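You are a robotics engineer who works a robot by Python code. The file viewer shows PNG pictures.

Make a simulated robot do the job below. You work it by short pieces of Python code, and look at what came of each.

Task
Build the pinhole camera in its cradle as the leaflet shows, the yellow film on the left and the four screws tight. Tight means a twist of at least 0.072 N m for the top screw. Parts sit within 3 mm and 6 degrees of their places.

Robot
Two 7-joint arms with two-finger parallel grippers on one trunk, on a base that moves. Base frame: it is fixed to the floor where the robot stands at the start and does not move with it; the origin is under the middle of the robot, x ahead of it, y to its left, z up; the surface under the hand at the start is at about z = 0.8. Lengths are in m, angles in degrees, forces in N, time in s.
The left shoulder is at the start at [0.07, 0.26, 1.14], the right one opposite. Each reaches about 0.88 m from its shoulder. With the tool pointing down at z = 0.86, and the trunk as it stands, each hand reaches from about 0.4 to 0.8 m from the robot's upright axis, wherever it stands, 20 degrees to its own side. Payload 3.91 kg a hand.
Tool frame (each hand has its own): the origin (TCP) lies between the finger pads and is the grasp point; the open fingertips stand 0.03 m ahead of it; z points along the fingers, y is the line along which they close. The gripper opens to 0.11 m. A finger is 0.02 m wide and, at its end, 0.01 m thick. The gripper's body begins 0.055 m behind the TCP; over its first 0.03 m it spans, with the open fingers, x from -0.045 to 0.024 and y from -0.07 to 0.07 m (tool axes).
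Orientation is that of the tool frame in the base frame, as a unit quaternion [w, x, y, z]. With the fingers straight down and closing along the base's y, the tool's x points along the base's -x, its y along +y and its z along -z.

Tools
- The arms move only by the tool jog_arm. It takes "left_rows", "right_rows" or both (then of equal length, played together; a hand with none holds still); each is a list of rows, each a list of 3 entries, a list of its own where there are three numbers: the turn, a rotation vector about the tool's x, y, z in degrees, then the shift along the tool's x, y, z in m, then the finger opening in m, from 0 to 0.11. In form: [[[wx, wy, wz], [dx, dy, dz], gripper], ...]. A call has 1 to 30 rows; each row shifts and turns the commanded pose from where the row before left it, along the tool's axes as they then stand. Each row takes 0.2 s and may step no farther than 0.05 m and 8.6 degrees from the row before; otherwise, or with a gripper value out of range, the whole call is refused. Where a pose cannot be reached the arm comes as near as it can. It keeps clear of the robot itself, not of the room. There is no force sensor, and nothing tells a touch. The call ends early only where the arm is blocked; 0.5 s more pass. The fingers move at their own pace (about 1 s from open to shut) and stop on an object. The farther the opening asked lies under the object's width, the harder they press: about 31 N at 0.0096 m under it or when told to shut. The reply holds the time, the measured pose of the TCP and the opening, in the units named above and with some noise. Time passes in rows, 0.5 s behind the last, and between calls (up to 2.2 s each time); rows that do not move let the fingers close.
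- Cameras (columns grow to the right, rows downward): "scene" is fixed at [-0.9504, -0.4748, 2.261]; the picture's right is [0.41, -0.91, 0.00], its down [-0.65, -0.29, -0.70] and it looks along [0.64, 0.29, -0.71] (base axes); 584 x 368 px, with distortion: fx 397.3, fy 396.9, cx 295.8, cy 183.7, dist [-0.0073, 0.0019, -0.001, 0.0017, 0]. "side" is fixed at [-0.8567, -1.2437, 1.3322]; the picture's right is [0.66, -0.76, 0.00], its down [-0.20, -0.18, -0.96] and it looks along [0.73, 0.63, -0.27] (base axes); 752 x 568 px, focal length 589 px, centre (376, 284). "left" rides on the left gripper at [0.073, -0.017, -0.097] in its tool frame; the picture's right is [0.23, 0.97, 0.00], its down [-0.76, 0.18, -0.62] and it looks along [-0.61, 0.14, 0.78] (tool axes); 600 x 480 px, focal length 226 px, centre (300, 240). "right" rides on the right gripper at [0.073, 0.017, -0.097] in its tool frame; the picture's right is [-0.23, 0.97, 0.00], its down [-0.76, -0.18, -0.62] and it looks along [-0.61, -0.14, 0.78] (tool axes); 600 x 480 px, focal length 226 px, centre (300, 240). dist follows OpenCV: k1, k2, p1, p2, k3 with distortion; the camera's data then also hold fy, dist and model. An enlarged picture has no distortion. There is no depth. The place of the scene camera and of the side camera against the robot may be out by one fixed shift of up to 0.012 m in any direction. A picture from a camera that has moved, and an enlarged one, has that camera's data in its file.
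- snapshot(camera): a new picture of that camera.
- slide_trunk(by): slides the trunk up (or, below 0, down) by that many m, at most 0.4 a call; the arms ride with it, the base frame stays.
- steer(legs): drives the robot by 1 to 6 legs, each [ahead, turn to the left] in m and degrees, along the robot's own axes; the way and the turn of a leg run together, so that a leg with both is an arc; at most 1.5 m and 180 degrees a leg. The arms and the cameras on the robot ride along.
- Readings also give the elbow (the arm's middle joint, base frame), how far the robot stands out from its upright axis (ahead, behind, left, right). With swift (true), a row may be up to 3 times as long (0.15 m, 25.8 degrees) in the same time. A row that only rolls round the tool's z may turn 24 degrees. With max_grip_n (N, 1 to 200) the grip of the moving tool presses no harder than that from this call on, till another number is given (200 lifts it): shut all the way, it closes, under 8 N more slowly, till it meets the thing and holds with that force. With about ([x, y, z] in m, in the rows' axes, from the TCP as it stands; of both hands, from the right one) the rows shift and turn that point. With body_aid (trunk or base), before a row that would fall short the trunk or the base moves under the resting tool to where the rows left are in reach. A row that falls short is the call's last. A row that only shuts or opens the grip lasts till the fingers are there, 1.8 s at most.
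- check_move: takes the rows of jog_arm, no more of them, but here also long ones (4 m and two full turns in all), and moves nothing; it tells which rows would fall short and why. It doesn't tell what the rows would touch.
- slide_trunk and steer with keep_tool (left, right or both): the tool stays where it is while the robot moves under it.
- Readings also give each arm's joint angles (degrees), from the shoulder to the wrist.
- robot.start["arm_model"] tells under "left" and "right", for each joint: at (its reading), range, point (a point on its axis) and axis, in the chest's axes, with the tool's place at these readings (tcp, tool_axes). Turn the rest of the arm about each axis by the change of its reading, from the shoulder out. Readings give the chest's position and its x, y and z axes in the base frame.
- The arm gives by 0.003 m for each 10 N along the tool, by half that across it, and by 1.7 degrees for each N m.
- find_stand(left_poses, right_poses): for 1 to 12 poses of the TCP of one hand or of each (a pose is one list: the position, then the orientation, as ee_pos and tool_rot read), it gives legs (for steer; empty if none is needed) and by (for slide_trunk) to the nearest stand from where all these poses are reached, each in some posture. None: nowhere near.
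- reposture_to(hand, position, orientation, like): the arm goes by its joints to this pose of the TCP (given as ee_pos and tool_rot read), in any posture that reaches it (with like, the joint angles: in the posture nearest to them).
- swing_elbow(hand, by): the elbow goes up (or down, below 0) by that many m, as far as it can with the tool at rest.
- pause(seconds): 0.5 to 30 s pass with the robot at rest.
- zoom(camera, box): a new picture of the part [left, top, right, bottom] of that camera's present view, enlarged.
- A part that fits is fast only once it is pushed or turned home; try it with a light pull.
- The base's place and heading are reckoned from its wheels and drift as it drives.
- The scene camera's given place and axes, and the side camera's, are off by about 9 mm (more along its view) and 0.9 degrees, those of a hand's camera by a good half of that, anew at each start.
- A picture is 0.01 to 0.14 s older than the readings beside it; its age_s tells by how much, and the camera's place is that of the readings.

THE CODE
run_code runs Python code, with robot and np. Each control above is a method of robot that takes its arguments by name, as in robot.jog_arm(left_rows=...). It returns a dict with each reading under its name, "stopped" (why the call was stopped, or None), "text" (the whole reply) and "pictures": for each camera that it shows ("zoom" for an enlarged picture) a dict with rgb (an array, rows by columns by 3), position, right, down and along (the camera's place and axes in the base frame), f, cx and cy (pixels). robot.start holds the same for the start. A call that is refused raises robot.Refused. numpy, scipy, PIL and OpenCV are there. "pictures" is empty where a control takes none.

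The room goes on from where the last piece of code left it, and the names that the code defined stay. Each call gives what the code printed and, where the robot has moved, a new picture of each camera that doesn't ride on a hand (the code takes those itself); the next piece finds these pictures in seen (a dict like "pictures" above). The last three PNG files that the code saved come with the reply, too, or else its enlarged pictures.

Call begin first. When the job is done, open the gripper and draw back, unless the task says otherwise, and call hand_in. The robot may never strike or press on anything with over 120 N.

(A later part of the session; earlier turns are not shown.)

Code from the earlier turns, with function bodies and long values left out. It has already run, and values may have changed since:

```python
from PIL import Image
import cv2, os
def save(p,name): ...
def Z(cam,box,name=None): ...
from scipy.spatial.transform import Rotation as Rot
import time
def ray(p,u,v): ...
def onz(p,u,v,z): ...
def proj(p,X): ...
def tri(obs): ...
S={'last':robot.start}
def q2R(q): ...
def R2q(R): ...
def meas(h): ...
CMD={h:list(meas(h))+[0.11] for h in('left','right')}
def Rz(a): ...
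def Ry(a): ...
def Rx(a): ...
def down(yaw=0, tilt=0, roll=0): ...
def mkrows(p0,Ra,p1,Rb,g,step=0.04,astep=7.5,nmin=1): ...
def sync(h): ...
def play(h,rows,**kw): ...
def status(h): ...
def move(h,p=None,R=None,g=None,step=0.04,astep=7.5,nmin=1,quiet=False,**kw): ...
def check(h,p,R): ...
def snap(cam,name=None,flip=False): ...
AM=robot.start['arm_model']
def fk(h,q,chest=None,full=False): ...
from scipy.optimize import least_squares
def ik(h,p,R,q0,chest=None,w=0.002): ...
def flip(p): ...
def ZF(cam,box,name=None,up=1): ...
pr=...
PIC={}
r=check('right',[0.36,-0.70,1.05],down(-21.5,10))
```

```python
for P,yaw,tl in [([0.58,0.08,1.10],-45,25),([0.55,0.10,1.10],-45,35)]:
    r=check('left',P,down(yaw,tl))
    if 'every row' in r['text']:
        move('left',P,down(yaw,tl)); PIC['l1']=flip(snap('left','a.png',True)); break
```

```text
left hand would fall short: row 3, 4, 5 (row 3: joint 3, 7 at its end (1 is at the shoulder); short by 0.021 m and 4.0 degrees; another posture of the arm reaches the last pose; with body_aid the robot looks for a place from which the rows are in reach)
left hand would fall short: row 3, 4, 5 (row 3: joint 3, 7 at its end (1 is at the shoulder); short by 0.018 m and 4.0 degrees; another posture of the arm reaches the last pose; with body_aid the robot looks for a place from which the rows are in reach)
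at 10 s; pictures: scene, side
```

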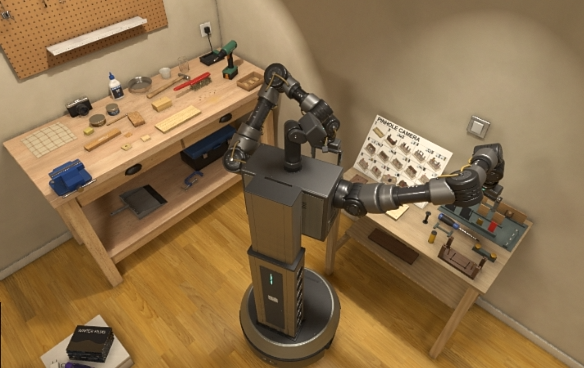

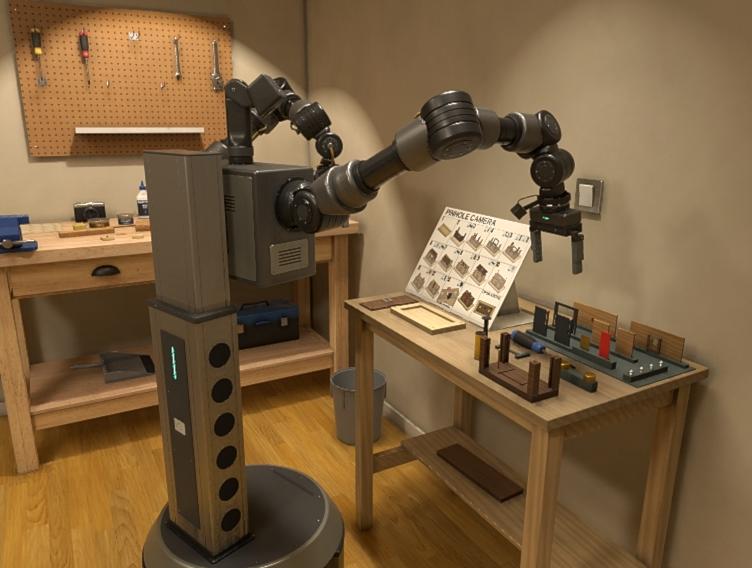

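```python
# fast FK/IK
def rodr(a,t):
    K=np.array([[0,-a[2],a[1]],[a[2],0,-a[0]],[-a[1],a[0],0]]); return np.eye(3)+np.sin(t)*K+(1-np.cos(t))*K@K
_M={h:(np.array([np.array(a)/np.linalg.norm(a) for a in AM[h]['axis']]),np.array(AM[h]['point']),np.array(AM[h]['at']),np.array(AM[h]['tcp']),Rot.from_matrix(np.array(AM[h]['tool_axes']).T).as_matrix(),np.array(AM[h]['range'])) for h in AM}
def chest_now(): return (np.array(S['last']['chest position']),Rot.from_matrix(np.array(S['last']['chest axes']).T).as_matrix())
def fkf(h,q,chest):
    A,P,at,tcp,TA,_=_M[h]; R=chest[1].copy(); t=chest[0].copy(); pts=np.zeros((7,3));axs=np.zeros((7,3))
    for i in range(7):
        pts[i]=R@P[i]+t; axs[i]=R@A[i]
        Ri=rodr(A[i],np.radians(q[i]-at[i])); t=R@(P[i]-Ri@P[i])+t; R=R@Ri
    return R@tcp+t,R@TA,pts,axs
def ik(h,p,R,q0,chest=None,it=80,k=0.4):
    chest=chest or chest_now(); lo,hi=_M[h][5].T; mid=(lo+hi)/2; half=(hi-lo)/2; q=np.array(q0,float)
    for i in range(it):
        pp,RR,pts,axs=fkf(h,q,chest)
        e=np.r_[p-pp,0.3*cv2.Rodrigues(R@RR.T)[0].ravel()]
        J=np.vstack([np.cross(axs,pp-pts).T,0.3*axs.T])
        Jp=J.T@np.linalg.inv(J@J.T+1e-5*np.eye(6)); dq=Jp@e
        if i<it-8:
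            g=np.exp(-(q-lo)/10)-np.exp(-(hi-q)/10); g=(np.eye(7)-Jp@J)@g
            dq+=k*g/(np.linalg.norm(g)+0.3)*0.3*(1-i/it)
        dq*=min(1,0.4/(np.abs(dq).max()+1e-9)); q=np.clip(q+np.degrees(dq),lo,hi)
    return q,float(np.linalg.norm(e)),float(np.min(np.minimum(q-lo,hi-q)))
rng=np.random.default_rng(0)
def fams(h,p,R,chest=None,n=30,show=True):
    lo,hi=_M[h][5].T; out=[]
    for i in range(n):
        q,e,m=ik(h,np.array(p,float),R,rng.uniform(lo,hi),chest)
        if e<1e-3 and not any(np.abs(q-o[0]).max()<25 for o in out): out.append((q,m))
    out.sort(key=lambda o:-o[1])
    if show:
        for q,m in out[:5]: print('  ',q.round(0),'margin',round(m),'elbow',fkf(h,q,chest or chest_now())[2][3].round(2))
    return out
t0=time.time()
fams('left',[0.58,0.08,1.10],down(-45,25)); print()
fams('left',[0.62,0.05,1.10],down(-45,15)); print()
fams('right',[0.40,-0.33,0.9],down(68.5)); print()
fams('right',[0.40,-0.33,0.9],down(-21.5)); print(time.time()-t0)
```

```text
[ 128.   20. -112.   98.  -55.   19.  130.] margin 29 elbow [0.37 0.36 1.36]

   [ 127.    5. -119.   74.  -59.   36.  121.] margin 25 elbow [0.38 0.26 1.36]

   [ 119.   49. -127.  132.  -67.    5.   99.] margin 12 elbow [ 0.31 -0.53  1.25]
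   [-52. 137.  38. 132. -55.   5. 100.] margin 10 elbow [ 0.31 -0.51  1.3 ]
   [125. -18. 137. 132.  44.   5. 100.] margin 5 elbow [ 0.38 -0.16  1.33]

   [ 125.  -18.  137.  132.   44.    5. -170.] margin 2 elbow [ 0.38 -0.16  1.33]
   [ -47.  143.   27.  132.  -44.    5. -170.] margin 2 elbow [ 0.32 -0.48  1.33]
   [ 119.   49. -127.  132.  -67.    5. -170.] margin 2 elbow [ 0.31 -0.53  1.25]
5.5262768268585205
at 10 s; pictures: none, as the robot has not moved
```

```python
def repost(h,p,R,like):
    r=robot.reposture_to(hand=h,position=[float(a) for a in p],orientation=R2q(R),like=[float(a) for a in like]); S['last']=r
    if r['stopped']: print('STOPPED',r['text']); sync(h)
    else: CMD[h][0]=np.array(p,float);CMD[h][1]=R
    status(h); return r
def jpath(h,q1,n=8):
    q0=np.array(S['last'][h+'_joint angles'])
    for s in np.linspace(0,1,n):
        p,R,pts,_=fkf(h,q0+(np.array(q1)-q0)*s,chest_now()); print(p.round(2),R[:,2].round(2),'elb',pts[3].round(2))
q=[128,20,-112,98,-55,19,130]
jpath('left',q,5)
repost('left',[0.58,0.08,1.10],down(-45,25),q)
PIC['l1']=flip(snap('left','a.png',True))
```

```text
[ 0.31 -0.04  1.08] [ 0.  0. -1.] elb [0.35 0.2  1.39]
[ 0.38 -0.04  1.09] [ 0.04 -0.12 -0.99] elb [0.36 0.24 1.39]
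[ 0.45 -0.01  1.09] [ 0.11 -0.21 -0.97] elb [0.36 0.28 1.38]
[0.52 0.03 1.1 ] [ 0.2  -0.27 -0.94] elb [0.37 0.32 1.37]
[0.58 0.08 1.1 ] [ 0.31 -0.29 -0.91] elb [0.36 0.36 1.36]
left p [0.581  0.0786 1.0994] err mm [ 1.  -1.4 -0.6] rot [-0.05  0.04  0.21] open 0.1101 J [126.9, 19.8, -110.0, 97.2, -56.6, 19.0, 129.7] t 15.2
at 15 s; pictures: scene, side, a.png
```

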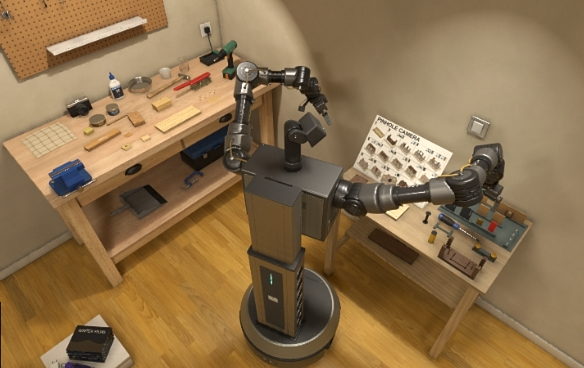

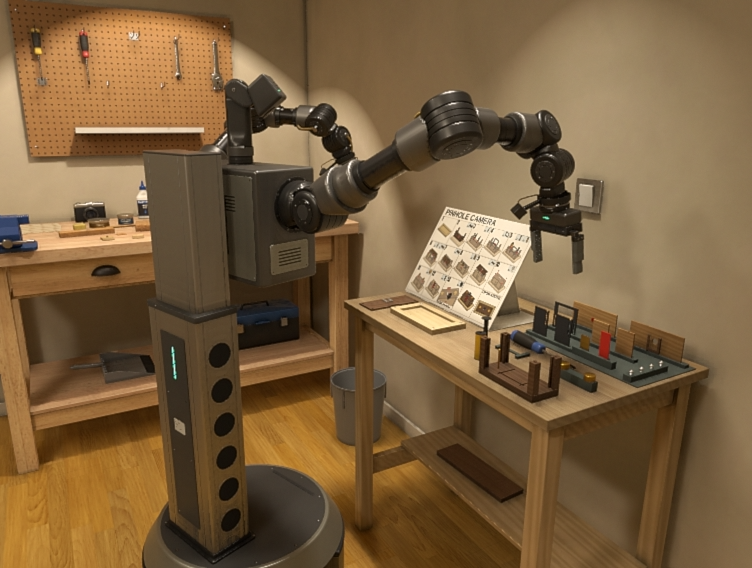

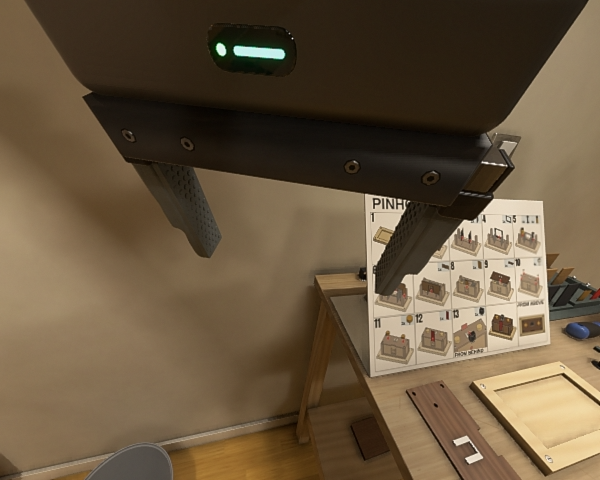

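```python
P,R=[0.70,0.08,1.05],down(-55,25)
r=check('left',P,R)
if 'every row' in r['text']:
    move('left',P,R); PIC['l2']=flip(snap('left','a.png',True))
    uv=proj(PIC['l2'],onz(PIC['l1'],362,275,0.81)); print(uv,onz(PIC['l1'],362,275,0.81))
    PIC['l2z']=ZF('left',[uv[0]-50,uv[1]-40,uv[0]+50,uv[1]+40],'b.png')
```

```text
every row is in reach
left p [0.7005 0.0791 1.0513] err mm [ 0.5 -0.9  1.3] rot [-0.05  0.15 -0.05] open 0.1101 J [116.4, 9.1, -120.2, 62.6, -49.6, 33.5, 101.7] t 17.2
[375.4632 274.2218] [ 0.8027 -0.2981  0.81  ]
at 17 s; pictures: scene, side, a.png, b.png
```

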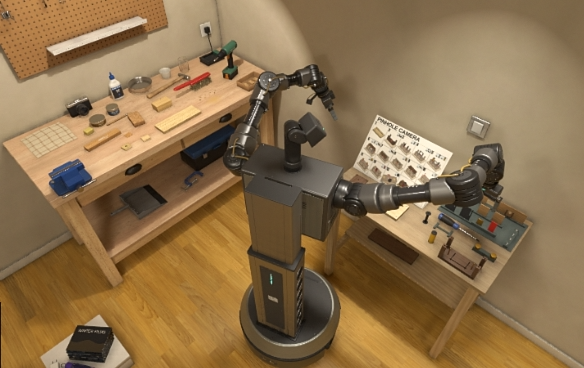

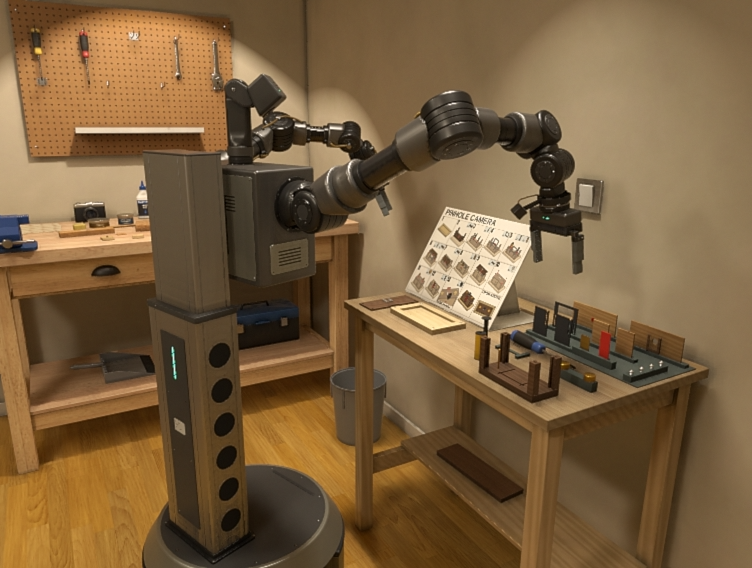

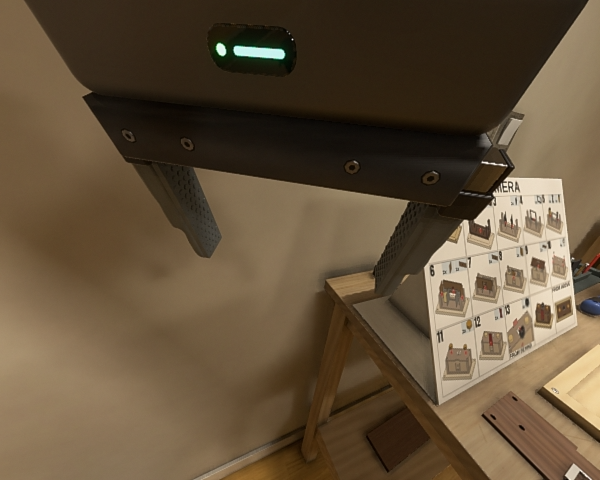

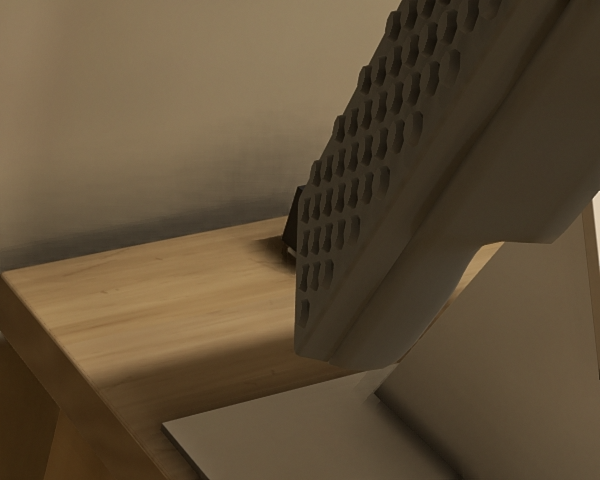

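```python
move('left',R=down(-70,28)); PIC['l3']=flip(snap('left'))
uv=proj(PIC['l3'],[0.8027,-0.2981,0.81])
PIC['l3z']=ZF('left',[uv[0]-50,uv[1]-40,uv[0]+50,uv[1]+40],'b.png',1.5)
```

```text
left p [0.6999 0.0805 1.0499] err mm [-0.1  0.5 -0.1] rot [-0.26  0.04 -0.13] open 0.1101 J [115.2, 9.9, -122.2, 59.4, -44.4, 42.0, 87.9] t 18.9
at 19 s; pictures: scene, side, b.png
```

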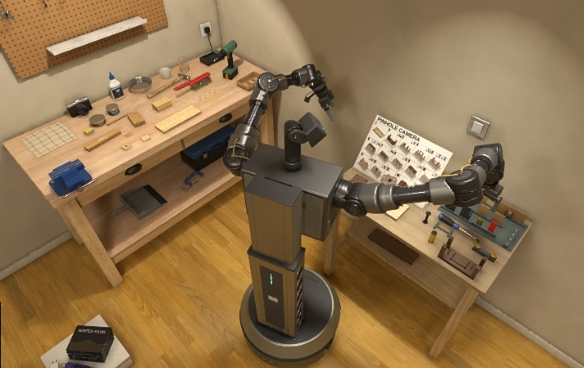

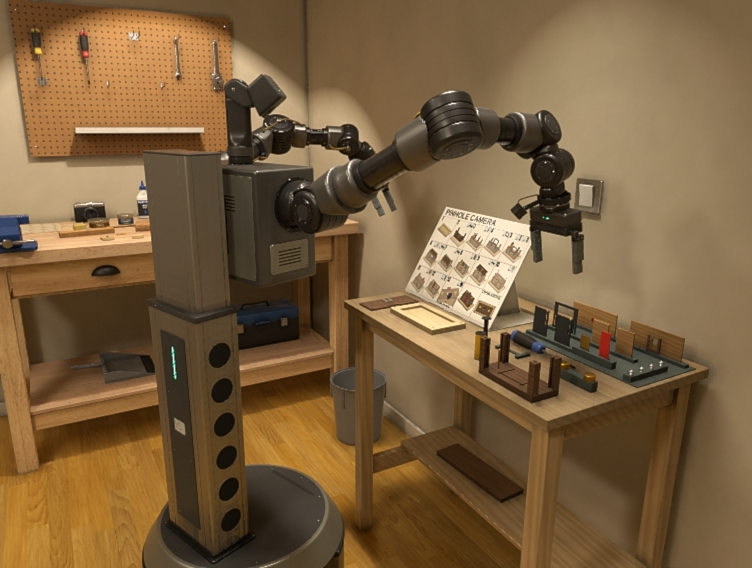

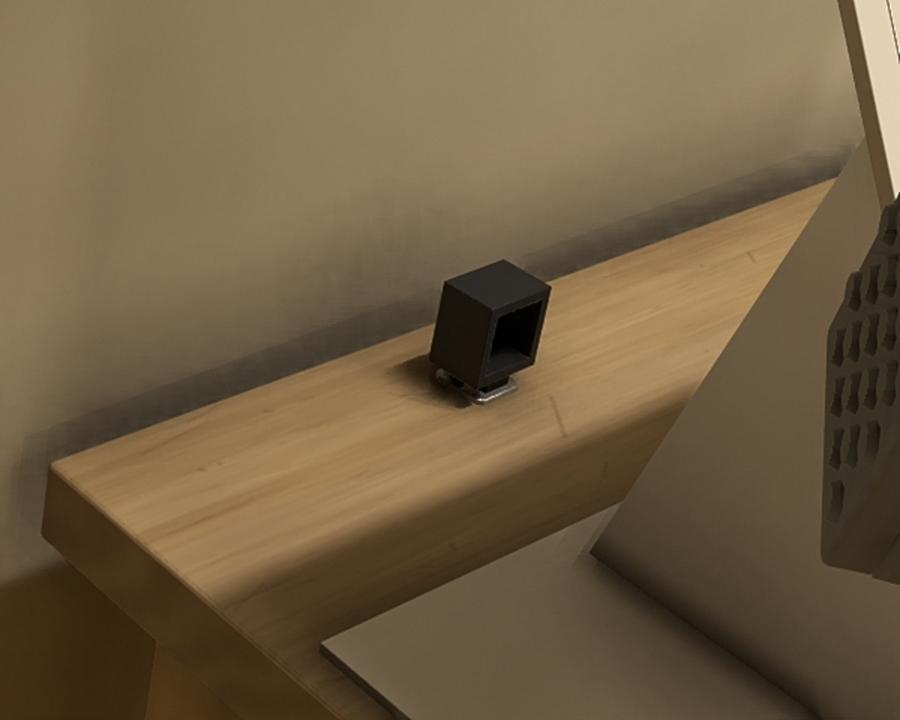

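```python
print(tri([(PIC['l3z'],490/1.5,395/1.5),(PIC['l1'],362,279)]))
TH=-21.5
def T2B(u,v,z): return Rz(TH)@np.array([u,v,z],float)
def B2T(p): return Rz(TH).T@np.array(p,float)
s2=PIC['s2']
for nm,uv,z in [('div1',(197,318),.87),('div2',(256,302),.87),('front',(322,225),.87),('back',(230,240),.87),('screw1',(367,258),.82),('screw4',(394,299),.82),('knob1',(384,392),.83),('knob2',(437,374),.83),('red',(345,282),.87)]:
    print(nm,B2T(onz(s2,*uv,z)))
poses=[((0.44,-0.58,0.90),90),((0.44,-0.58,0.90),0),((0.78,-0.64,0.89),90),((0.78,-0.64,0.98),90),((0.72,-0.73,0.85),90),((0.64,-0.42,0.89),90),((0.494,-0.08,0.9),90),((0.494,-0.08,1.0),90),((0.494,-0.16,0.9),180),((0.494,-0.24,0.9),180),((0.494,-0.16,1.05),90)]
seeds=[[119,49,-127,132,-67,5,99],[-20,130,10,100,-60,25,60],[125,-18,137,132,44,5,100]]
def chest_at(u,v,hd,z): return (T2B(u,v,z),Rz(hd))
t0=time.time()
for (u,v,hd,z) in [(0.06,-0.2,0,1.14),(0.06,-0.2,0,1.25),(0.06,-0.25,0,1.2),(0.06,-0.2,-21,1.2),(0.06,-0.3,10,1.2),(0.06,-0.3,20,1.2),(0.04,-0.25,10,1.14),(0.06,-0.2,-10,1.14)]:
    ch=chest_at(u,v,hd,z)
    for s in seeds:
        ms=[]
        for P,yw in poses:
            q,e,m=ik('right',T2B(*P),down(TH+yw),s,ch,it=50); ms.append(int(m) if e<1e-3 else -1)
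        print((u,v,hd,z),s[0],ms)
print(time.time()-t0)
```

```text
(array([ 0.7818, -0.2729,  0.8196]), [0.32, 0.32])
div1 [ 0.6809 -0.3973  0.87  ]
div2 [ 0.6857 -0.4738  0.87  ]
front [ 0.8229 -0.6098  0.87  ]
back [ 0.8257 -0.4392  0.87  ]
screw1 [ 0.764  -0.6819  0.82  ]
screw4 [ 0.6707 -0.6835  0.82  ]
knob1 [ 0.5575 -0.6024  0.83  ]
knob2 [ 0.5595 -0.6724  0.83  ]
red [ 0.6869 -0.6021  0.87  ]
(0.06, -0.2, 0, 1.14) 119 [-1, -1, 8, 0, 9, 13, 26, 27, 20, 9, 22]
(0.06, -0.2, 0, 1.14) -20 [-1, -1, 8, 11, 12, 14, -1, -1, -1, -1, -1]
(0.06, -0.2, 0, 1.14) 125 [-1, -1, 20, 20, 22, 14, -1, -1, -1, -1, -1]
(0.06, -0.2, 0, 1.25) 119 [6, 6, 19, 10, 24, 20, 24, 26, 24, 16, 19]
(0.06, -0.2, 0, 1.25) -20 [6, 6, -1, 5, -1, 0, -1, -1, -1, -1, -1]
(0.06, -0.2, 0, 1.25) 125 [6, 6, 18, 20, 18, 14, -1, -1, -1, -1, -1]
(0.06, -0.25, 0, 1.2) 119 [-1, -1, 15, 7, 17, 18, 19, 20, 25, 18, 27]
(0.06, -0.25, 0, 1.2) -20 [-1, -1, 0, 11, 2, 3, -1, -1, -1, -1, -1]
(0.06, -0.25, 0, 1.2) 125 [-1, -1, 21, 21, 22, 9, -1, -1, -1, -1, -1]
(0.06, -0.2, -21, 1.2) 119 [13, 13, -1, -1, -1, 22, 3, 4, 14, 25, 16]
(0.06, -0.2, -21, 1.2) -20 [11, 11, -1, -1, -1, -1, -1, -1, -1, -1, -1]
(0.06, -0.2, -21, 1.2) 125 [12, 12, -1, -1, -1, -1, -1, -1, -1, -1, -1]
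(0.06, -0.3, 10, 1.2) 119 [-1, -1, 12, 2, 14, 16, 24, 25, 25, 15, 26]
(0.06, -0.3, 10, 1.2) -20 [-1, -1, 12, 23, 24, 8, -1, -1, -1, -1, -1]
(0.06, -0.3, 10, 1.2) 125 [-1, -1, 24, 26, 24, 13, -1, -1, -1, -1, -1]
(0.06, -0.3, 20, 1.2) 119 [-1, -1, 3, -1, 15, 10, 24, 24, 18, 6, 15]
(0.06, -0.3, 20, 1.2) -20 [-1, -1, 31, 30, 42, 19, -1, -1, -1, -1, -1]
(0.06, -0.3, 20, 1.2) 125 [-1, -1, 27, 34, 27, 19, -1, -1, -1, -1, -1]
(0.04, -0.25, 10, 1.14) 119 [-1, -1, 5, -1, 3, 10, 25, 25, 20, 8, 22]
(0.04, -0.25, 10, 1.14) -20 [-1, -1, 19, 19, 33, 20, -1, -1, -1, -1, -1]
(0.04, -0.25, 10, 1.14) 125 [-1, -1, 24, 27, 26, 20, -1, -1, -1, -1, -1]
(0.06, -0.2, -10, 1.14) 119 [-1, -1, 6, -1, 13, 18, 15, 17, 26, 19, 27]
(0.06, -0.2, -10, 1.14) -20 [2, 2, -1, -1, -1, 2, -1, -1, -1, -1, -1]
(0.06, -0.2, -10, 1.14) 125 [3, 3, 11, 8, 18, 5, -1, -1, -1, -1, -1]
6.82129430770874
at 19 s; pictures: none, as the robot has not moved
```

```python
def trunk(by,keep=None):
    kw={'keep_tool':keep} if keep else {}
    z0=S['last']['chest position'][2]
    r=robot.slide_trunk(by=float(by),**kw); S['last']=r
    if r['stopped']: print('STOPPED',r['text'])
    dz=r['chest position'][2]-z0
    for h in('left','right'):
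        if keep not in (h,'both'): CMD[h][0]=CMD[h][0]+np.array([0,0,dz])
    print('chest',r['chest position'])
move('left',[0.50,0.25,1.10],down(-45,15))
trunk(0.2)
status('left');status('right')
o=fams('right',[0.40,-0.50,1.22],down(20))
for q,m in o[:3]:
    print(q.round(0)); jpath('right',q,6)
```

```text
left p [0.4991 0.2495 1.1009] err mm [-0.9 -0.5  0.9] rot [-0.04 -0.02  0.19] open 0.1101 J [138.9, 39.7, -119.6, 113.7, -63.8, 28.0, 120.8] t 21.4
chest [0.0008, -0.0004, 1.3393]
left p [0.5    0.2497 1.3007] err mm [ 0.  -0.3  1.7] rot [-0.04 -0.02  0.19] open 0.1101 J [139.4, 39.5, -120.2, 113.6, -63.4, 28.2, 120.8] t 24.3
right p [ 0.3613 -0.7002  1.2529] err mm [ 1.3 -0.2  3.9] rot [-0.24  0.35 -0.16] open 0.1104 J [2.4, 120.2, -13.3, 89.0, -69.9, 26.5, 113.9] t 24.3
   [133.  -2. 113. 116.  51.  29. 134.] margin 21 elbow [ 0.36 -0.28  1.59]
   [-17. 129.  10. 116. -62.  28. 112.] margin 18 elbow [ 0.17 -0.55  1.56]
   [ 153.   64. -146.  114.  -84.   23.  109.] margin 0 elbow [ 0.18 -0.59  1.49]
[133.  -2. 113. 116.  51.  29. 134.]
[ 0.36 -0.7   1.25] [ 0.15 -0.07 -0.99] elb [ 0.09 -0.59  1.52]
[ 0.5  -0.56  1.51] [ 0.88  0.45 -0.15] elb [ 0.08 -0.64  1.39]
[ 0.22 -0.56  1.77] [0.15 0.51 0.85] elb [ 0.17 -0.63  1.3 ]
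[-0.07 -0.69  1.57] [-0.89  0.06  0.44] elb [ 0.31 -0.56  1.32]
[ 0.08 -0.72  1.24] [-0.74 -0.25 -0.62] elb [ 0.39 -0.44  1.44]
[ 0.4  -0.5   1.22] [-0.  0. -1.] elb [ 0.36 -0.28  1.59]
[-17. 129.  10. 116. -62.  28. 112.]
[ 0.36 -0.7   1.25] [ 0.15 -0.07 -0.99] elb [ 0.09 -0.59  1.52]
[ 0.38 -0.66  1.25] [ 0.14 -0.06 -0.99] elb [ 0.11 -0.58  1.53]
[ 0.39 -0.62  1.25] [ 0.11 -0.04 -0.99] elb [ 0.12 -0.58  1.54]
[ 0.4  -0.58  1.24] [ 0.08 -0.03 -1.  ] elb [ 0.14 -0.57  1.55]
[ 0.4  -0.54  1.23] [ 0.05 -0.01 -1.  ] elb [ 0.15 -0.56  1.56]
[ 0.4  -0.5   1.22] [ 0.  0. -1.] elb [ 0.17 -0.55  1.56]
[ 153.   64. -146.  114.  -84.   23.  109.]
[ 0.36 -0.7   1.25] [ 0.15 -0.07 -0.99] elb [ 0.09 -0.59  1.52]
[ 0.31 -0.68  1.16] [ 0.18  0.17 -0.97] elb [ 0.04 -0.62  1.44]
[ 0.33 -0.59  1.1 ] [ 0.15  0.38 -0.91] elb [ 0.06 -0.64  1.36]
[ 0.38 -0.51  1.09] [ 0.05  0.45 -0.89] elb [ 0.13 -0.64  1.34]
[ 0.41 -0.47  1.14] [-0.02  0.3  -0.95] elb [ 0.18 -0.62  1.39]
[ 0.4  -0.5   1.22] [ 0.  0. -1.] elb [ 0.18 -0.59  1.49]
at 24 s; pictures: scene, side
```

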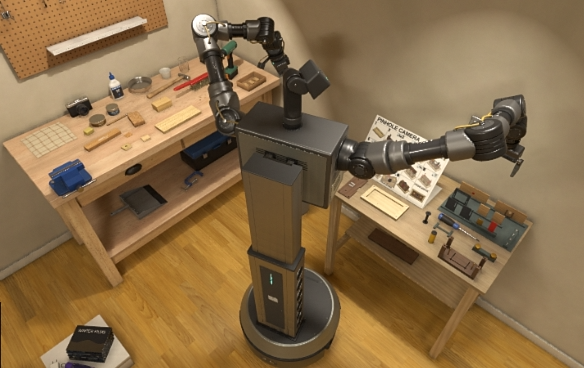

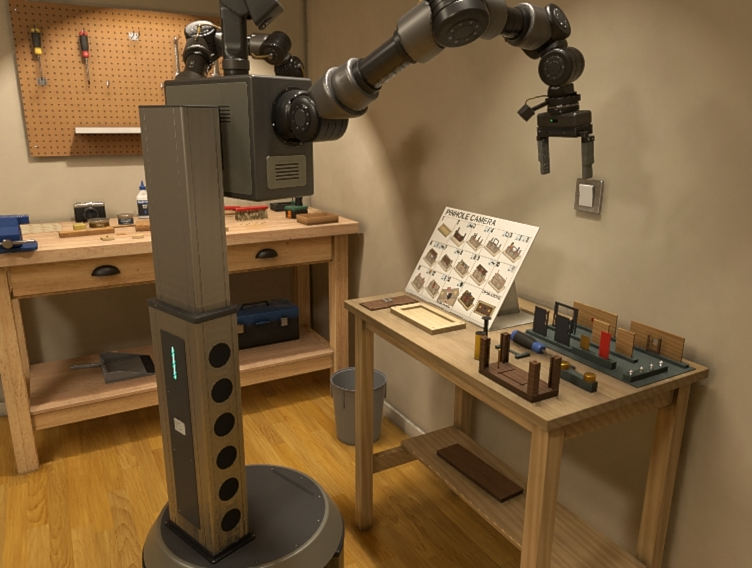

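```python
move('right',[0.38,-0.50,1.25],down(10))
def steer(legs,**kw):
    r=robot.steer(legs=legs,**kw); S['last']=r
    if r['stopped']: print('STOPPED',r['text'])
    for h in ('left','right'): sync(h)
    print('base',r['robot x, y, heading'],'T',B2T(r['robot x, y, heading'][:2]+[0]))
    return r
steer([[0,-96],[0.21,0],[0,96]])
status('left');status('right')
o=fams('right',T2B(0.55,-0.25,1.15),down(TH+90))
```

```text
right p [ 0.3813 -0.4995  1.2535] err mm [1.3 0.5 3.5] rot [-0.26  0.32 -0.13] open 0.1104 J [-10.6, 129.5, 8.6, 117.1, -66.5, 31.7, 120.7] t 26.0
base [-0.0241, -0.2076, -2.7] T [ 0.0537 -0.202   0.    ]
left p [0.4848 0.0176 1.3016] err mm [0. 0. 0.] rot [0. 0. 0.] open 0.1101 J [139.2, 39.5, -120.0, 113.5, -63.7, 28.3, 120.6] t 35.9
right p [ 0.3298 -0.7277  1.2519] err mm [0. 0. 0.] rot [0. 0. 0.] open 0.1104 J [-10.5, 129.4, 8.5, 117.1, -66.5, 31.8, 120.7] t 35.9
   [ 123.   27. -123.  121.  -61.   17.  109.] margin 23 elbow [ 0.33 -0.63  1.51]
at 36 s; pictures: scene, side
```

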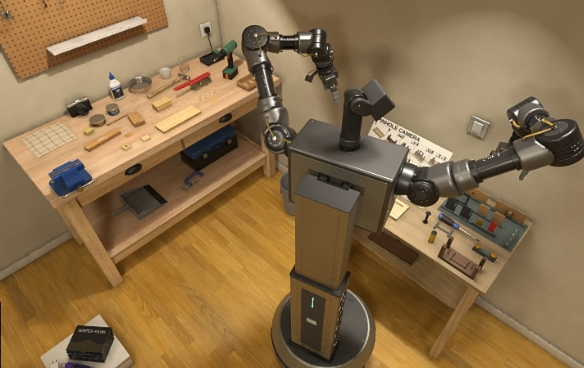

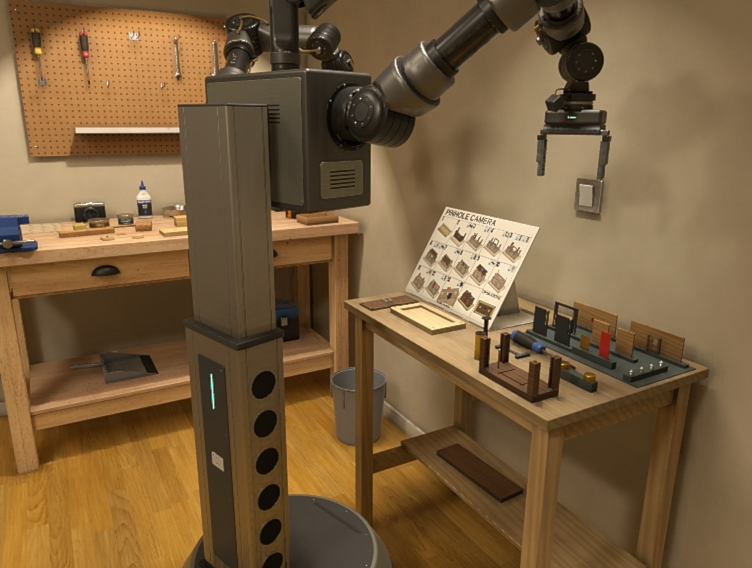

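```python
steer([[0,3]])
P=T2B(0.55,-0.35,1.22);R=down(TH+90)
q,e,m=ik('right',P,R,[123,27,-123,121,-61,17,109]); print(q,e,m)
jpath('right',q,7)
try: repost('right',P,R,q)
except robot.Refused as ex: print(ex)
```

```text
base [-0.0269, -0.2068, 0.2] T [ 0.0508 -0.2023  0.    ]
[ 139.3751   44.9845 -127.821   129.8179  -69.0068   25.3449   99.8124] 1.1102230246251565e-16 14.182108795842055
[ 0.35 -0.71  1.25] [-0.01 -0.   -1.  ] elb [ 0.12 -0.76  1.57]
[ 0.31 -0.74  1.21] [ 0.09  0.22 -0.97] elb [ 0.04 -0.82  1.5 ]
[ 0.31 -0.69  1.16] [ 0.13  0.46 -0.88] elb [ 0.03 -0.84  1.4 ]
[ 0.34 -0.6   1.13] [ 0.05  0.6  -0.8 ] elb [ 0.09 -0.85  1.33]
[ 0.36 -0.52  1.14] [-0.07  0.58 -0.81] elb [ 0.18 -0.82  1.34]
[ 0.37 -0.49  1.17] [-0.11  0.36 -0.93] elb [ 0.25 -0.78  1.42]
[ 0.38 -0.53  1.22] [-0.  0. -1.] elb [ 0.24 -0.72  1.54]
right p [ 0.3816 -0.5276  1.2209] err mm [-1.9 -0.4  0.9] rot [ 0.19  0.13 -0.1 ] open 0.1104 J [136.6, 46.9, -123.1, 129.9, -72.8, 25.2, 99.5] t 42.4
at 42 s; pictures: scene, side
```

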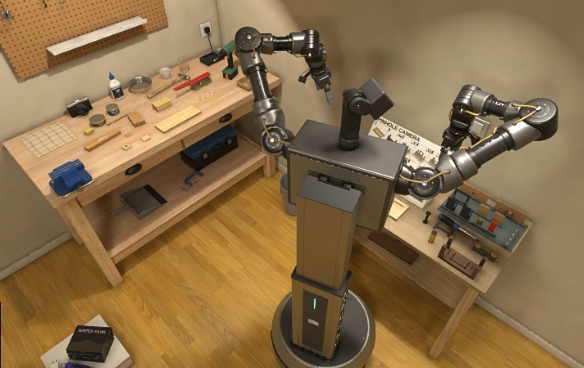

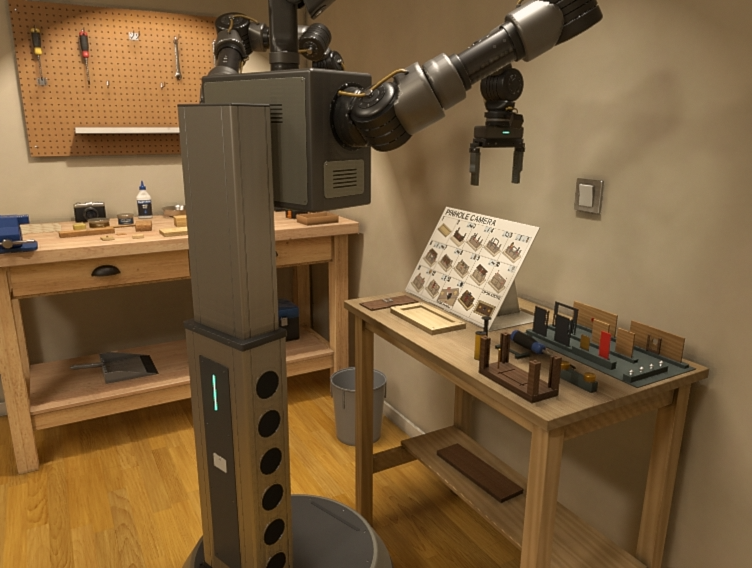

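```python
trunk(-0.08)
def mv(h,u,v,z,yaw=None,tilt=0,roll=0,g=None,**kw):
    R=None if yaw is None else down(TH+yaw,tilt,roll)
    return move(h,T2B(u,v,z),R,g,**kw)
mv('right',0.49,-0.22,0.97,90)
p=flip(snap('right','a.png',True)); PIC['c1']=p
p=ZF('right',[150,250,450,480],'b.png',1.5); PIC['c1z']=p
```

```text
chest [-0.0277, -0.2084, 1.2592]
right p [ 0.3757 -0.3841  0.9694] err mm [ 0.4  0.2 -0.6] rot [-0.06  0.09 -0.1 ] open 0.1104 J [108.3, 22.0, -123.2, 129.0, -59.2, -2.2, 123.1] t 45.7
at 46 s; pictures: scene, side, a.png, b.png
```

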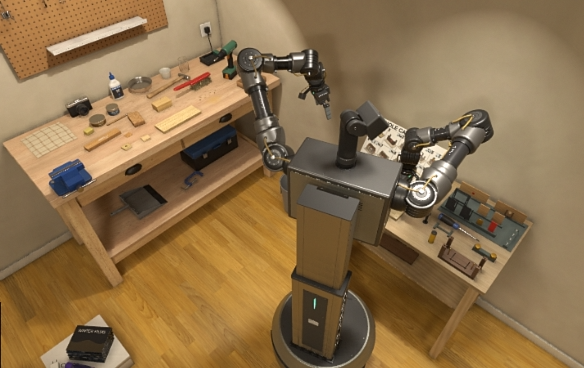

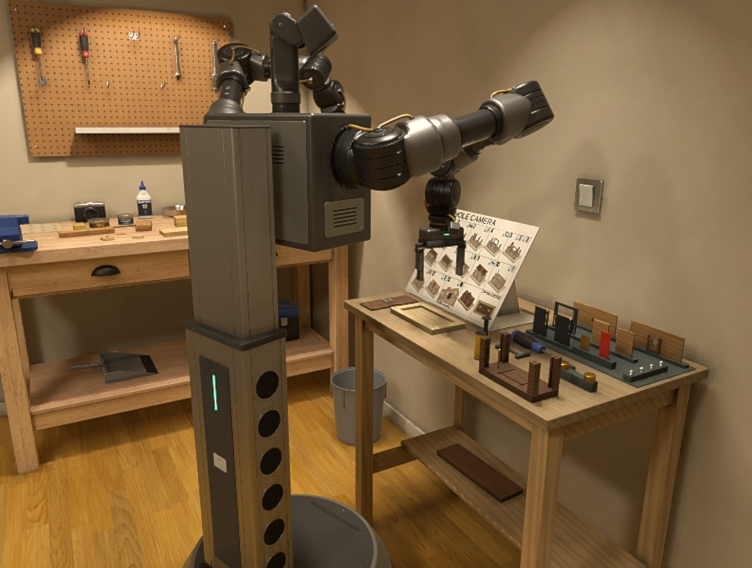

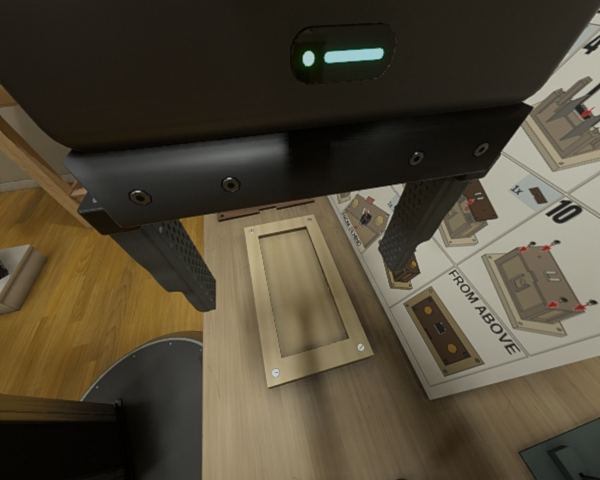

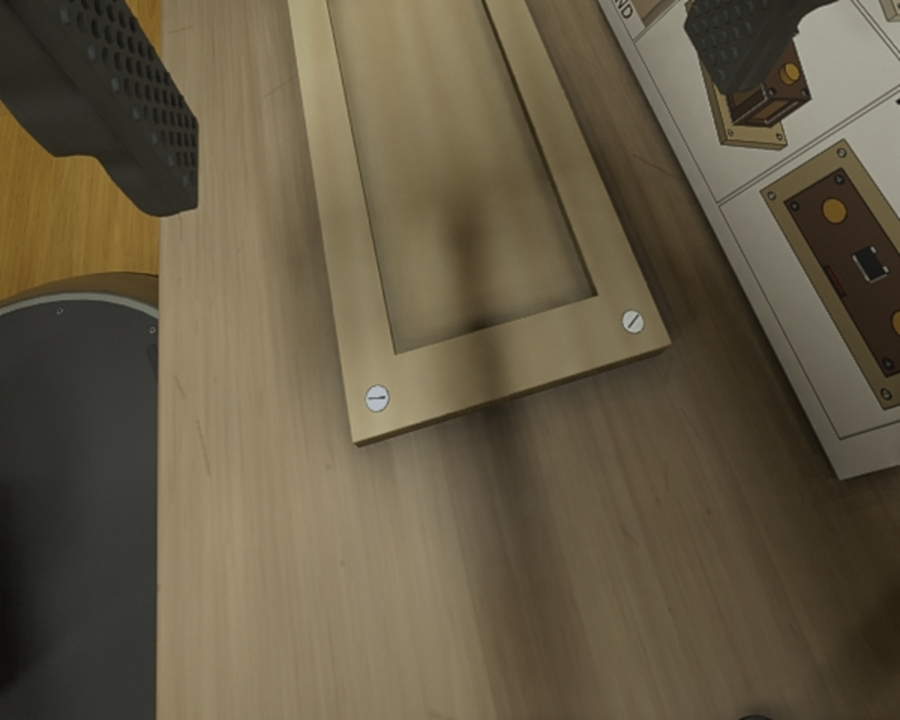

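```python
HE={'right':np.zeros(6),'left':np.zeros(6)}   # correction in the (flipped) camera frame: shift m, rotvec rad
def camR(p): return np.array([p['right'],p['down'],p['along']],float).T
def corr(p,he=None):
    he=HE[p['cam']] if he is None else he
    q=dict(p); C=Rot.from_matrix(p['C0']).as_matrix()
    q['position']=p['pos0']+C@he[:3]; C=C@Rot.from_rotvec(he[3:]).as_matrix()
    q['right'],q['down'],q['along']=C.T; return q
def tag(p,cam):
    p['cam']=cam; p['C0']=camR(p); p['pos0']=np.array(p['position'],float)
    p['J']=np.array(S['last'][cam+'_joint angles']); p['tool']=meas(cam); p['cmd']=(CMD[cam][0].copy(),CMD[cam][1].copy())
    return corr(p)
def full(cam): return tag(flip(robot.snapshot(camera=cam)['pictures'][cam]),cam)
def look(cam,XT,w=100,f0=None):
    f0=f0 or full(cam); uv=proj(f0,T2B(*XT)); h=w*0.8
    l=np.clip(round(uv[0]-w/2),0,600-w); t=np.clip(round(uv[1]-h/2),0,480-h)
    return tag(ZF(cam,[l,t,l+w,t+h]),cam)
def ortho(p,cu,cv,z,su,sv,res=0.0001):
    H=int(round(su/res));W=int(round(sv/res))
    vv,uu=np.meshgrid(cv-(np.arange(W)+.5-W/2)*res,cu-(np.arange(H)+.5-H/2)*res)
    X=np.stack([uu,vv,np.full_like(uu,z)],-1)@Rz(TH).T
    uv=(proj(p,X)-0.5).astype(np.float32)
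    return cv2.remap(p['rgb'],uv[...,0],uv[...,1],cv2.INTER_CUBIC)
def imsave(a,name): Image.fromarray(a).save(name)
SC=[B2T(onz(PIC['c1'],*uv,0.815)) for uv in [(275.5,372.5),(361,347),(309.5,217.5),(251.5,228.5)]]
print(np.array(SC))
CAL=[]
def calshot(h):
    f0=full(h); CAL.append([look(h,s,100,f0) for s in SC])
t0=time.time(); calshot('right'); print(time.time()-t0)
for (u,v,z,yw,tl) in [(0.49,-0.16,0.92,90,0),(0.47,-0.20,0.93,60,0),(0.45,-0.16,0.97,40,0),(0.47,-0.20,0.93,120,0),(0.47,-0.17,0.96,180,0),(0.48,-0.12,0.93,230,0),(0.49,-0.14,0.92,270,0),(0.49,-0.10,1.0,270,-10),(0.48,-0.16,1.05,180,-10),(0.49,-0.20,1.05,90,-12),(0.49,-0.18,0.93,90,15)]:
    P,R=T2B(u,v,z),down(TH+yw,tl)
    mv('right',u,v,z,yw,tl)
    if S['last']['stopped']: break
    calshot('right')
imsave(np.vstack([np.hstack([ortho(c[i],*SC[i],0.024,0.024,0.0003) for c in CAL]) for i in range(4)]),'a.png')
```

```text
[[ 0.4592 -0.2532  0.815 ]
 [ 0.5485 -0.2508  0.815 ]
 [ 0.544  -0.0598  0.815 ]
 [ 0.4549 -0.0619  0.815 ]]
3.350069284439087
right p [ 0.3956 -0.33    0.9199] err mm [-1.7 -1.5 -0.1] rot [0.09 0.06 0.06] open 0.1104 J [100.3, 12.9, -122.6, 117.3, -58.4, -4.1, 121.9] t 46.6
right p [ 0.3654 -0.3597  0.9309] err mm [ 1.4 -1.4  0.9] rot [ 0.15 -0.07  0.14] open 0.1104 J [101.7, 17.6, -122.0, 127.3, -60.4, -7.5, 156.2] t 48.0
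right p [ 0.3626 -0.3299  0.9572] err mm [  2.6 -16.1 -12.8] rot [0.15 0.49 7.27] open 0.1104 J [90.0, 18.2, -98.2, 126.1, -83.0, -4.5, 172.1] t 49.5
right p [ 0.3712 -0.3746  0.917 ] err mm [  7.2 -16.3 -13. ] rot [0.05 0.41 7.19] open 0.1104 J [95.8, 22.1, -117.0, 124.7, -66.3, -8.9, 83.8] t 52.0
right p [ 0.3803 -0.3437  0.9474] err mm [  5.3 -13.3 -12.6] rot [0.09 0.45 6.8 ] open 0.1104 J [99.4, 18.0, -114.2, 123.7, -67.2, -3.6, 27.8] t 54.0
right p [ 0.4009 -0.2973  0.9182] err mm [ -1.7  -9.7 -11.8] rot [0.03 0.36 7.03] open 0.1104 J [98.2, 9.9, -117.9, 113.6, -62.4, -2.5, -24.4] t 55.8
right p [ 0.407  -0.3204  0.9075] err mm [  2.4 -10.6 -12.5] rot [0.35 0.1  6.87] open 0.1104 J [98.7, 12.4, -121.6, 114.0, -59.0, -3.6, -67.1] t 57.5
right p [ 0.4166 -0.2814  0.9876] err mm [ -2.7  -8.8 -12.4] rot [0.2  0.26 6.92] open 0.1104 J [105.8, 15.6, -114.4, 118.0, -56.2, 0.4, -64.7] t 58.8
right p [ 0.3926 -0.3386  1.0377] err mm [  4.6 -13.8 -12.3] rot [0.24 0.01 6.98] open 0.1104 J [115.2, 14.6, -112.5, 131.2, -68.4, 0.6, 38.0] t 61.7
right p [ 0.3913 -0.3801  1.038 ] err mm [  8.7 -14.4 -12. ] rot [0.34 0.24 6.52] open 0.1104 J [117.2, 14.7, -118.5, 123.2, -69.0, 17.0, 117.4] t 64.6
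right p [ 0.3974 -0.3591  0.9161] err mm [  7.5 -12.  -13.9] rot [0.25 0.49 6.91] open 0.1104 J [96.5, 30.7, -120.1, 123.9, -49.2, -12.6, 101.3] t 66.7
at 67 s; pictures: scene, side, a.png
```

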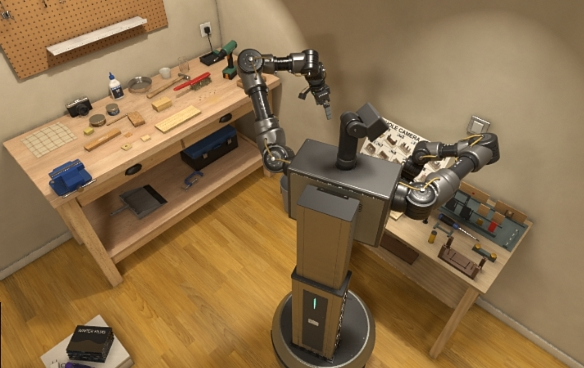

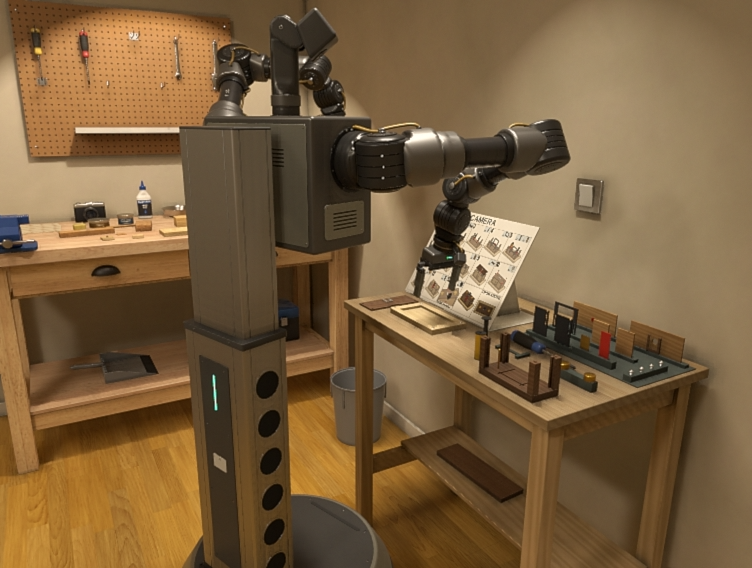

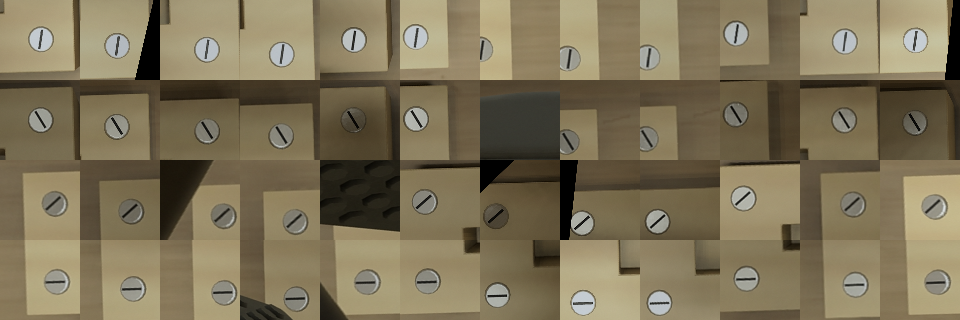

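```python
sync('right')
class Halt(Exception): pass
def play(h,rows,chk=True,**kw):
    for i in range(0,len(rows),30):
        ch=rows[i:i+30]
        if chk and not kw.get('about'):
            c=robot.check_move(**{h+'_rows':ch})
            if 'every row is in reach' not in c['text']: raise Halt(c['text'])
        r=robot.jog_arm(**{h+'_rows':ch},**kw); S['last']=r
        p,R,g=CMD[h]
        for w,d,g in ch:
            p=p+R@np.array(d); R=R@Rot.from_rotvec(w,degrees=True).as_matrix()
        CMD[h]=[p,R,g]
        head=r['text'].split('time:')[0].strip()
        if r['stopped'] or 'short' in r['text']:
            sync(h); raise Halt(str(r['stopped'])+' | '+r['text'])
    return r
def status(h):
    p,R=meas(h); r=S['last']
    e=Rot.from_matrix(R@CMD[h][1].T).as_rotvec(degrees=True)
    print(h[0],'T',(B2T(p)*1000).round(1),'err',(B2T(p-CMD[h][0])*1000).round(1),'rot',B2T(e).round(2),'g',round(r[h+'_opening']*1000,1),'J',[int(round(a)) for a in r[h+'_joint angles']])
print(S['last']['text'][:300])
from scipy.ndimage import map_coordinates, gaussian_filter
def ringfit(p,c,rad=0.0036,win=0.014):
    res=0.0001; im=ortho(p,*c,2*win+0.01,2*win+0.01,res).astype(np.float32).mean(2); im=np.log(im+10)
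    n=int(rad/res)+8; yy,xx=np.mgrid[-n:n+1,-n:n+1]; rr=np.hypot(xx,yy)*res
    k=(-np.exp(-((rr-rad)/0.00015)**2)+0.5*np.exp(-((rr-rad+0.0004)/0.00015)**2)+0.5*np.exp(-((rr-rad-0.0004)/0.00015)**2)).astype(np.float32)
    k-=k.mean(); m=cv2.filter2D(im,-1,k)/np.abs(k).sum()
    m[:n]=m[-n:]=0;m[:,:n]=m[:,-n:]=0
    i,j=np.unravel_index(m.argmax(),m.shape)
    di=0.5*(m[i-1,j]-m[i+1,j])/(m[i-1,j]-2*m[i,j]+m[i+1,j]);dj=0.5*(m[i,j-1]-m[i,j+1])/(m[i,j-1]-2*m[i,j]+m[i,j+1])
    X=np.array([c[0]-(i+di+.5-m.shape[0]/2)*res,c[1]-(j+dj+.5-m.shape[1]/2)*res,c[2]])
    return proj(p,T2B(*X)),float(m[i,j]),X
for rad in (0.0034,0.0036,0.0038,0.004): print(rad,[round(ringfit(CAL[k][0],SC[0],rad)[1],3) for k in (0,1,5,8)])
```

```text
time: 66.7
left_ee_pos: [0.473, 0.0442, 1.221]
left_tool_rot: [0.119, 0.378, 0.917, -0.05]
left_opening: 0.1101
left_joint angles: [139.6, 39.3, -119.9, 113.0, -64.0, 29.0, 120.4]
left_elbow: [0.2527, 0.2715, 1.4814]
right_ee_pos: [0.3974, -0.3591, 0.9161]
right_tool_rot: [0.101, -0.606, 0.785, 0.08
0.0034 [0.055, 0.093, 0.083, 0.06]
0.0036 [0.175, 0.156, 0.157, 0.142]
0.0038 [0.171, 0.162, 0.15, 0.127]
0.004 [0.064, 0.085, 0.071, 0.062]
at 67 s; pictures: none, as the robot has not moved
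```

```python
OBS=[]
for k,c in enumerate(CAL):
    row=[]
    for i in range(4):
        uv,s,X=ringfit(c[i],SC[i],0.0037); row.append(round(s,2))
        if s>0.1: OBS.append((k,i,c[i],uv))
    print(k,row)
def calres(x,obs,perview=False,sp=0.001,sr=0.003):
    he=x[:6];P=x[6:18].reshape(4,3);out=[]
    for k,i,p,uv in obs:
        q=corr(p,he); X=T2B(*P[i])
        if perview:
            d=x[18+6*k:24+6*k]; t=p['tool'][0]; X=t+Rot.from_rotvec(-d[3:]).apply(X-t-d[:3])
        dist=np.linalg.norm(X-q['position'])
        out+=list((proj(q,X)-uv)*dist/q['f']*1000)
    if perview:
        D=x[18:].reshape(-1,6); out+=list((D[:,:3]/sp*0.05).ravel())+list((D[:,3:]/sr*0.05).ravel())
    return np.array(out)
x0=np.r_[np.zeros(6),np.array(SC).ravel()]
s=least_squares(calres,x0,args=(OBS,),loss='soft_l1',f_scale=0.5,x_scale=0.001)
print(s.x[:3]*1000,np.degrees(s.x[3:6])); print(s.x[6:].reshape(4,3)*1000); print('rms',np.sqrt(np.mean(s.fun**2)))
for (k,i,p,uv),e in zip(OBS,s.fun.reshape(-1,2)): print(k,i,e.round(2),end=' | ')
s2=least_squares(calres,np.r_[s.x,np.zeros(6*len(CAL))],args=(OBS,True),x_scale=0.001)
print();print(s2.x[:3]*1000,np.degrees(s2.x[3:6])); print(s2.x[6:18].reshape(4,3)*1000); print('rms',np.sqrt(np.mean(s2.fun[:2*len(OBS)]**2)))
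D=s2.x[18:].reshape(-1,6)
for d,c in zip(D,CAL): print((B2T(d[:3])*1000).round(2),np.degrees(B2T(d[3:])).round(2))
```

```text
0 [0.22, 0.24, 0.13, 0.14]
1 [0.2, 0.21, 0.15, 0.17]
2 [0.21, 0.18, 0.13, 0.16]
3 [0.21, 0.18, 0.14, 0.17]
4 [0.24, 0.1, 0.06, 0.14]
5 [0.19, 0.24, 0.2, 0.2]
6 [0.18, 0.02, 0.12, 0.22]
7 [0.17, 0.16, 0.26, 0.19]
8 [0.16, 0.16, 0.28, 0.23]
9 [0.21, 0.2, 0.23, 0.2]
10 [0.19, 0.2, 0.14, 0.15]
11 [0.19, 0.15, 0.11, 0.12]
[-2.8333 -3.4861 -2.9243] [ 0.3899 -0.0204  0.3193]
[[ 455.1649 -249.8386  816.3676]
 [ 545.5252 -247.6227  816.3341]
 [ 540.8642  -56.9589  816.2425]
 [ 450.5017  -59.2102  816.3267]]
rms 0.6532786140356354
0 0 [-1.19  0.79] | 0 1 [-0.94  0.67] | 0 2 [-1.06  0.41] | 0 3 [-1.26  0.41] | 1 0 [1.46 0.09] | 1 1 [1.48 0.09] | 1 2 [1.14 0.04] | 1 3 [1.1  0.03] | 2 0 [-1.7  -0.82] | 2 1 [-1.89 -0.76] | 2 2 [-1.78 -0.48] | 2 3 [-1.84 -0.49] | 3 0 [-0.27  0.23] | 3 1 [-0.2   0.05] | 3 2 [-0.41 -0.13] | 3 3 [-0.58 -0.05] | 4 0 [1.12 0.29] | 4 1 [0.83 0.06] | 4 3 [0.58 0.85] | 5 0 [ 0.1  -0.19] | 5 1 [ 0.2  -0.18] | 5 2 [-0.27 -0.17] | 5 3 [-0.1 -0.1] | 6 0 [-1.04 -0.21] | 6 2 [-1.34  0.2 ] | 6 3 [-1.07  0.01] | 7 0 [-0.16 -0.14] | 7 1 [-0.16 -0.12] | 7 2 [ 0.12 -0.35] | 7 3 [-0.1  -0.54] | 8 0 [0.65 0.09] | 8 1 [ 0.51 -0.06] | 8 2 [0.49 0.28] | 8 3 [0.5  0.33] | 9 0 [ 0.12 -0.41] | 9 1 [ 0.01 -0.02] | 9 2 [0.56 0.25] | 9 3 [ 0.59 -0.08] | 10 0 [ 0.22 -0.11] | 10 1 [ 0.09 -0.07] | 10 2 [0.19 0.04] | 10 3 [ 0.17 -0.06] | 11 0 [0.09 0.12] | 11 1 [0.06 0.3 ] | 11 2 [0.17 0.03] | 11 3 [ 0.08 -0.07] | 
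[-2.2177 -2.7857 -2.2467] [ 0.4372 -0.214   0.1984]
[[ 455.4754 -249.9575  815.6924]
 [ 545.6816 -247.413   815.7092]
 [ 540.3512  -56.9864  815.6965]
 [ 450.147   -59.5274  815.7177]]
rms 0.0047316694566607274
[-0.89 -0.26  0.12] [-0.05  0.02  0.03]
[ 0.8  -0.28  0.04] [-0.03 -0.06 -0.02]
[-0.53  1.3   0.15] [0.02 0.05 0.11]
[-0.24  0.07  0.44] [-0.03  0.04 -0.01]
[ 0.71  0.37 -1.01] [-0.04 -0.05  0.04]
[-0.03 -0.05 -0.07] [0.   0.04 0.  ]
[ 0.53 -0.9   0.28] [ 0.02 -0.03 -0.01]
[ 0.   -0.36 -0.02] [0.02 0.   0.05]
[-0.85  0.22 -0.08] [-0.07 -0.01 -0.04]
[0.04 0.34 0.79] [ 0.01  0.02 -0.08]
[ 0.43 -0.08 -0.53] [ 0.07 -0.02 -0.  ]
[ 0.03 -0.36 -0.1 ] [ 0.06  0.04 -0.05]
at 67 s; pictures: none, as the robot has not moved
```

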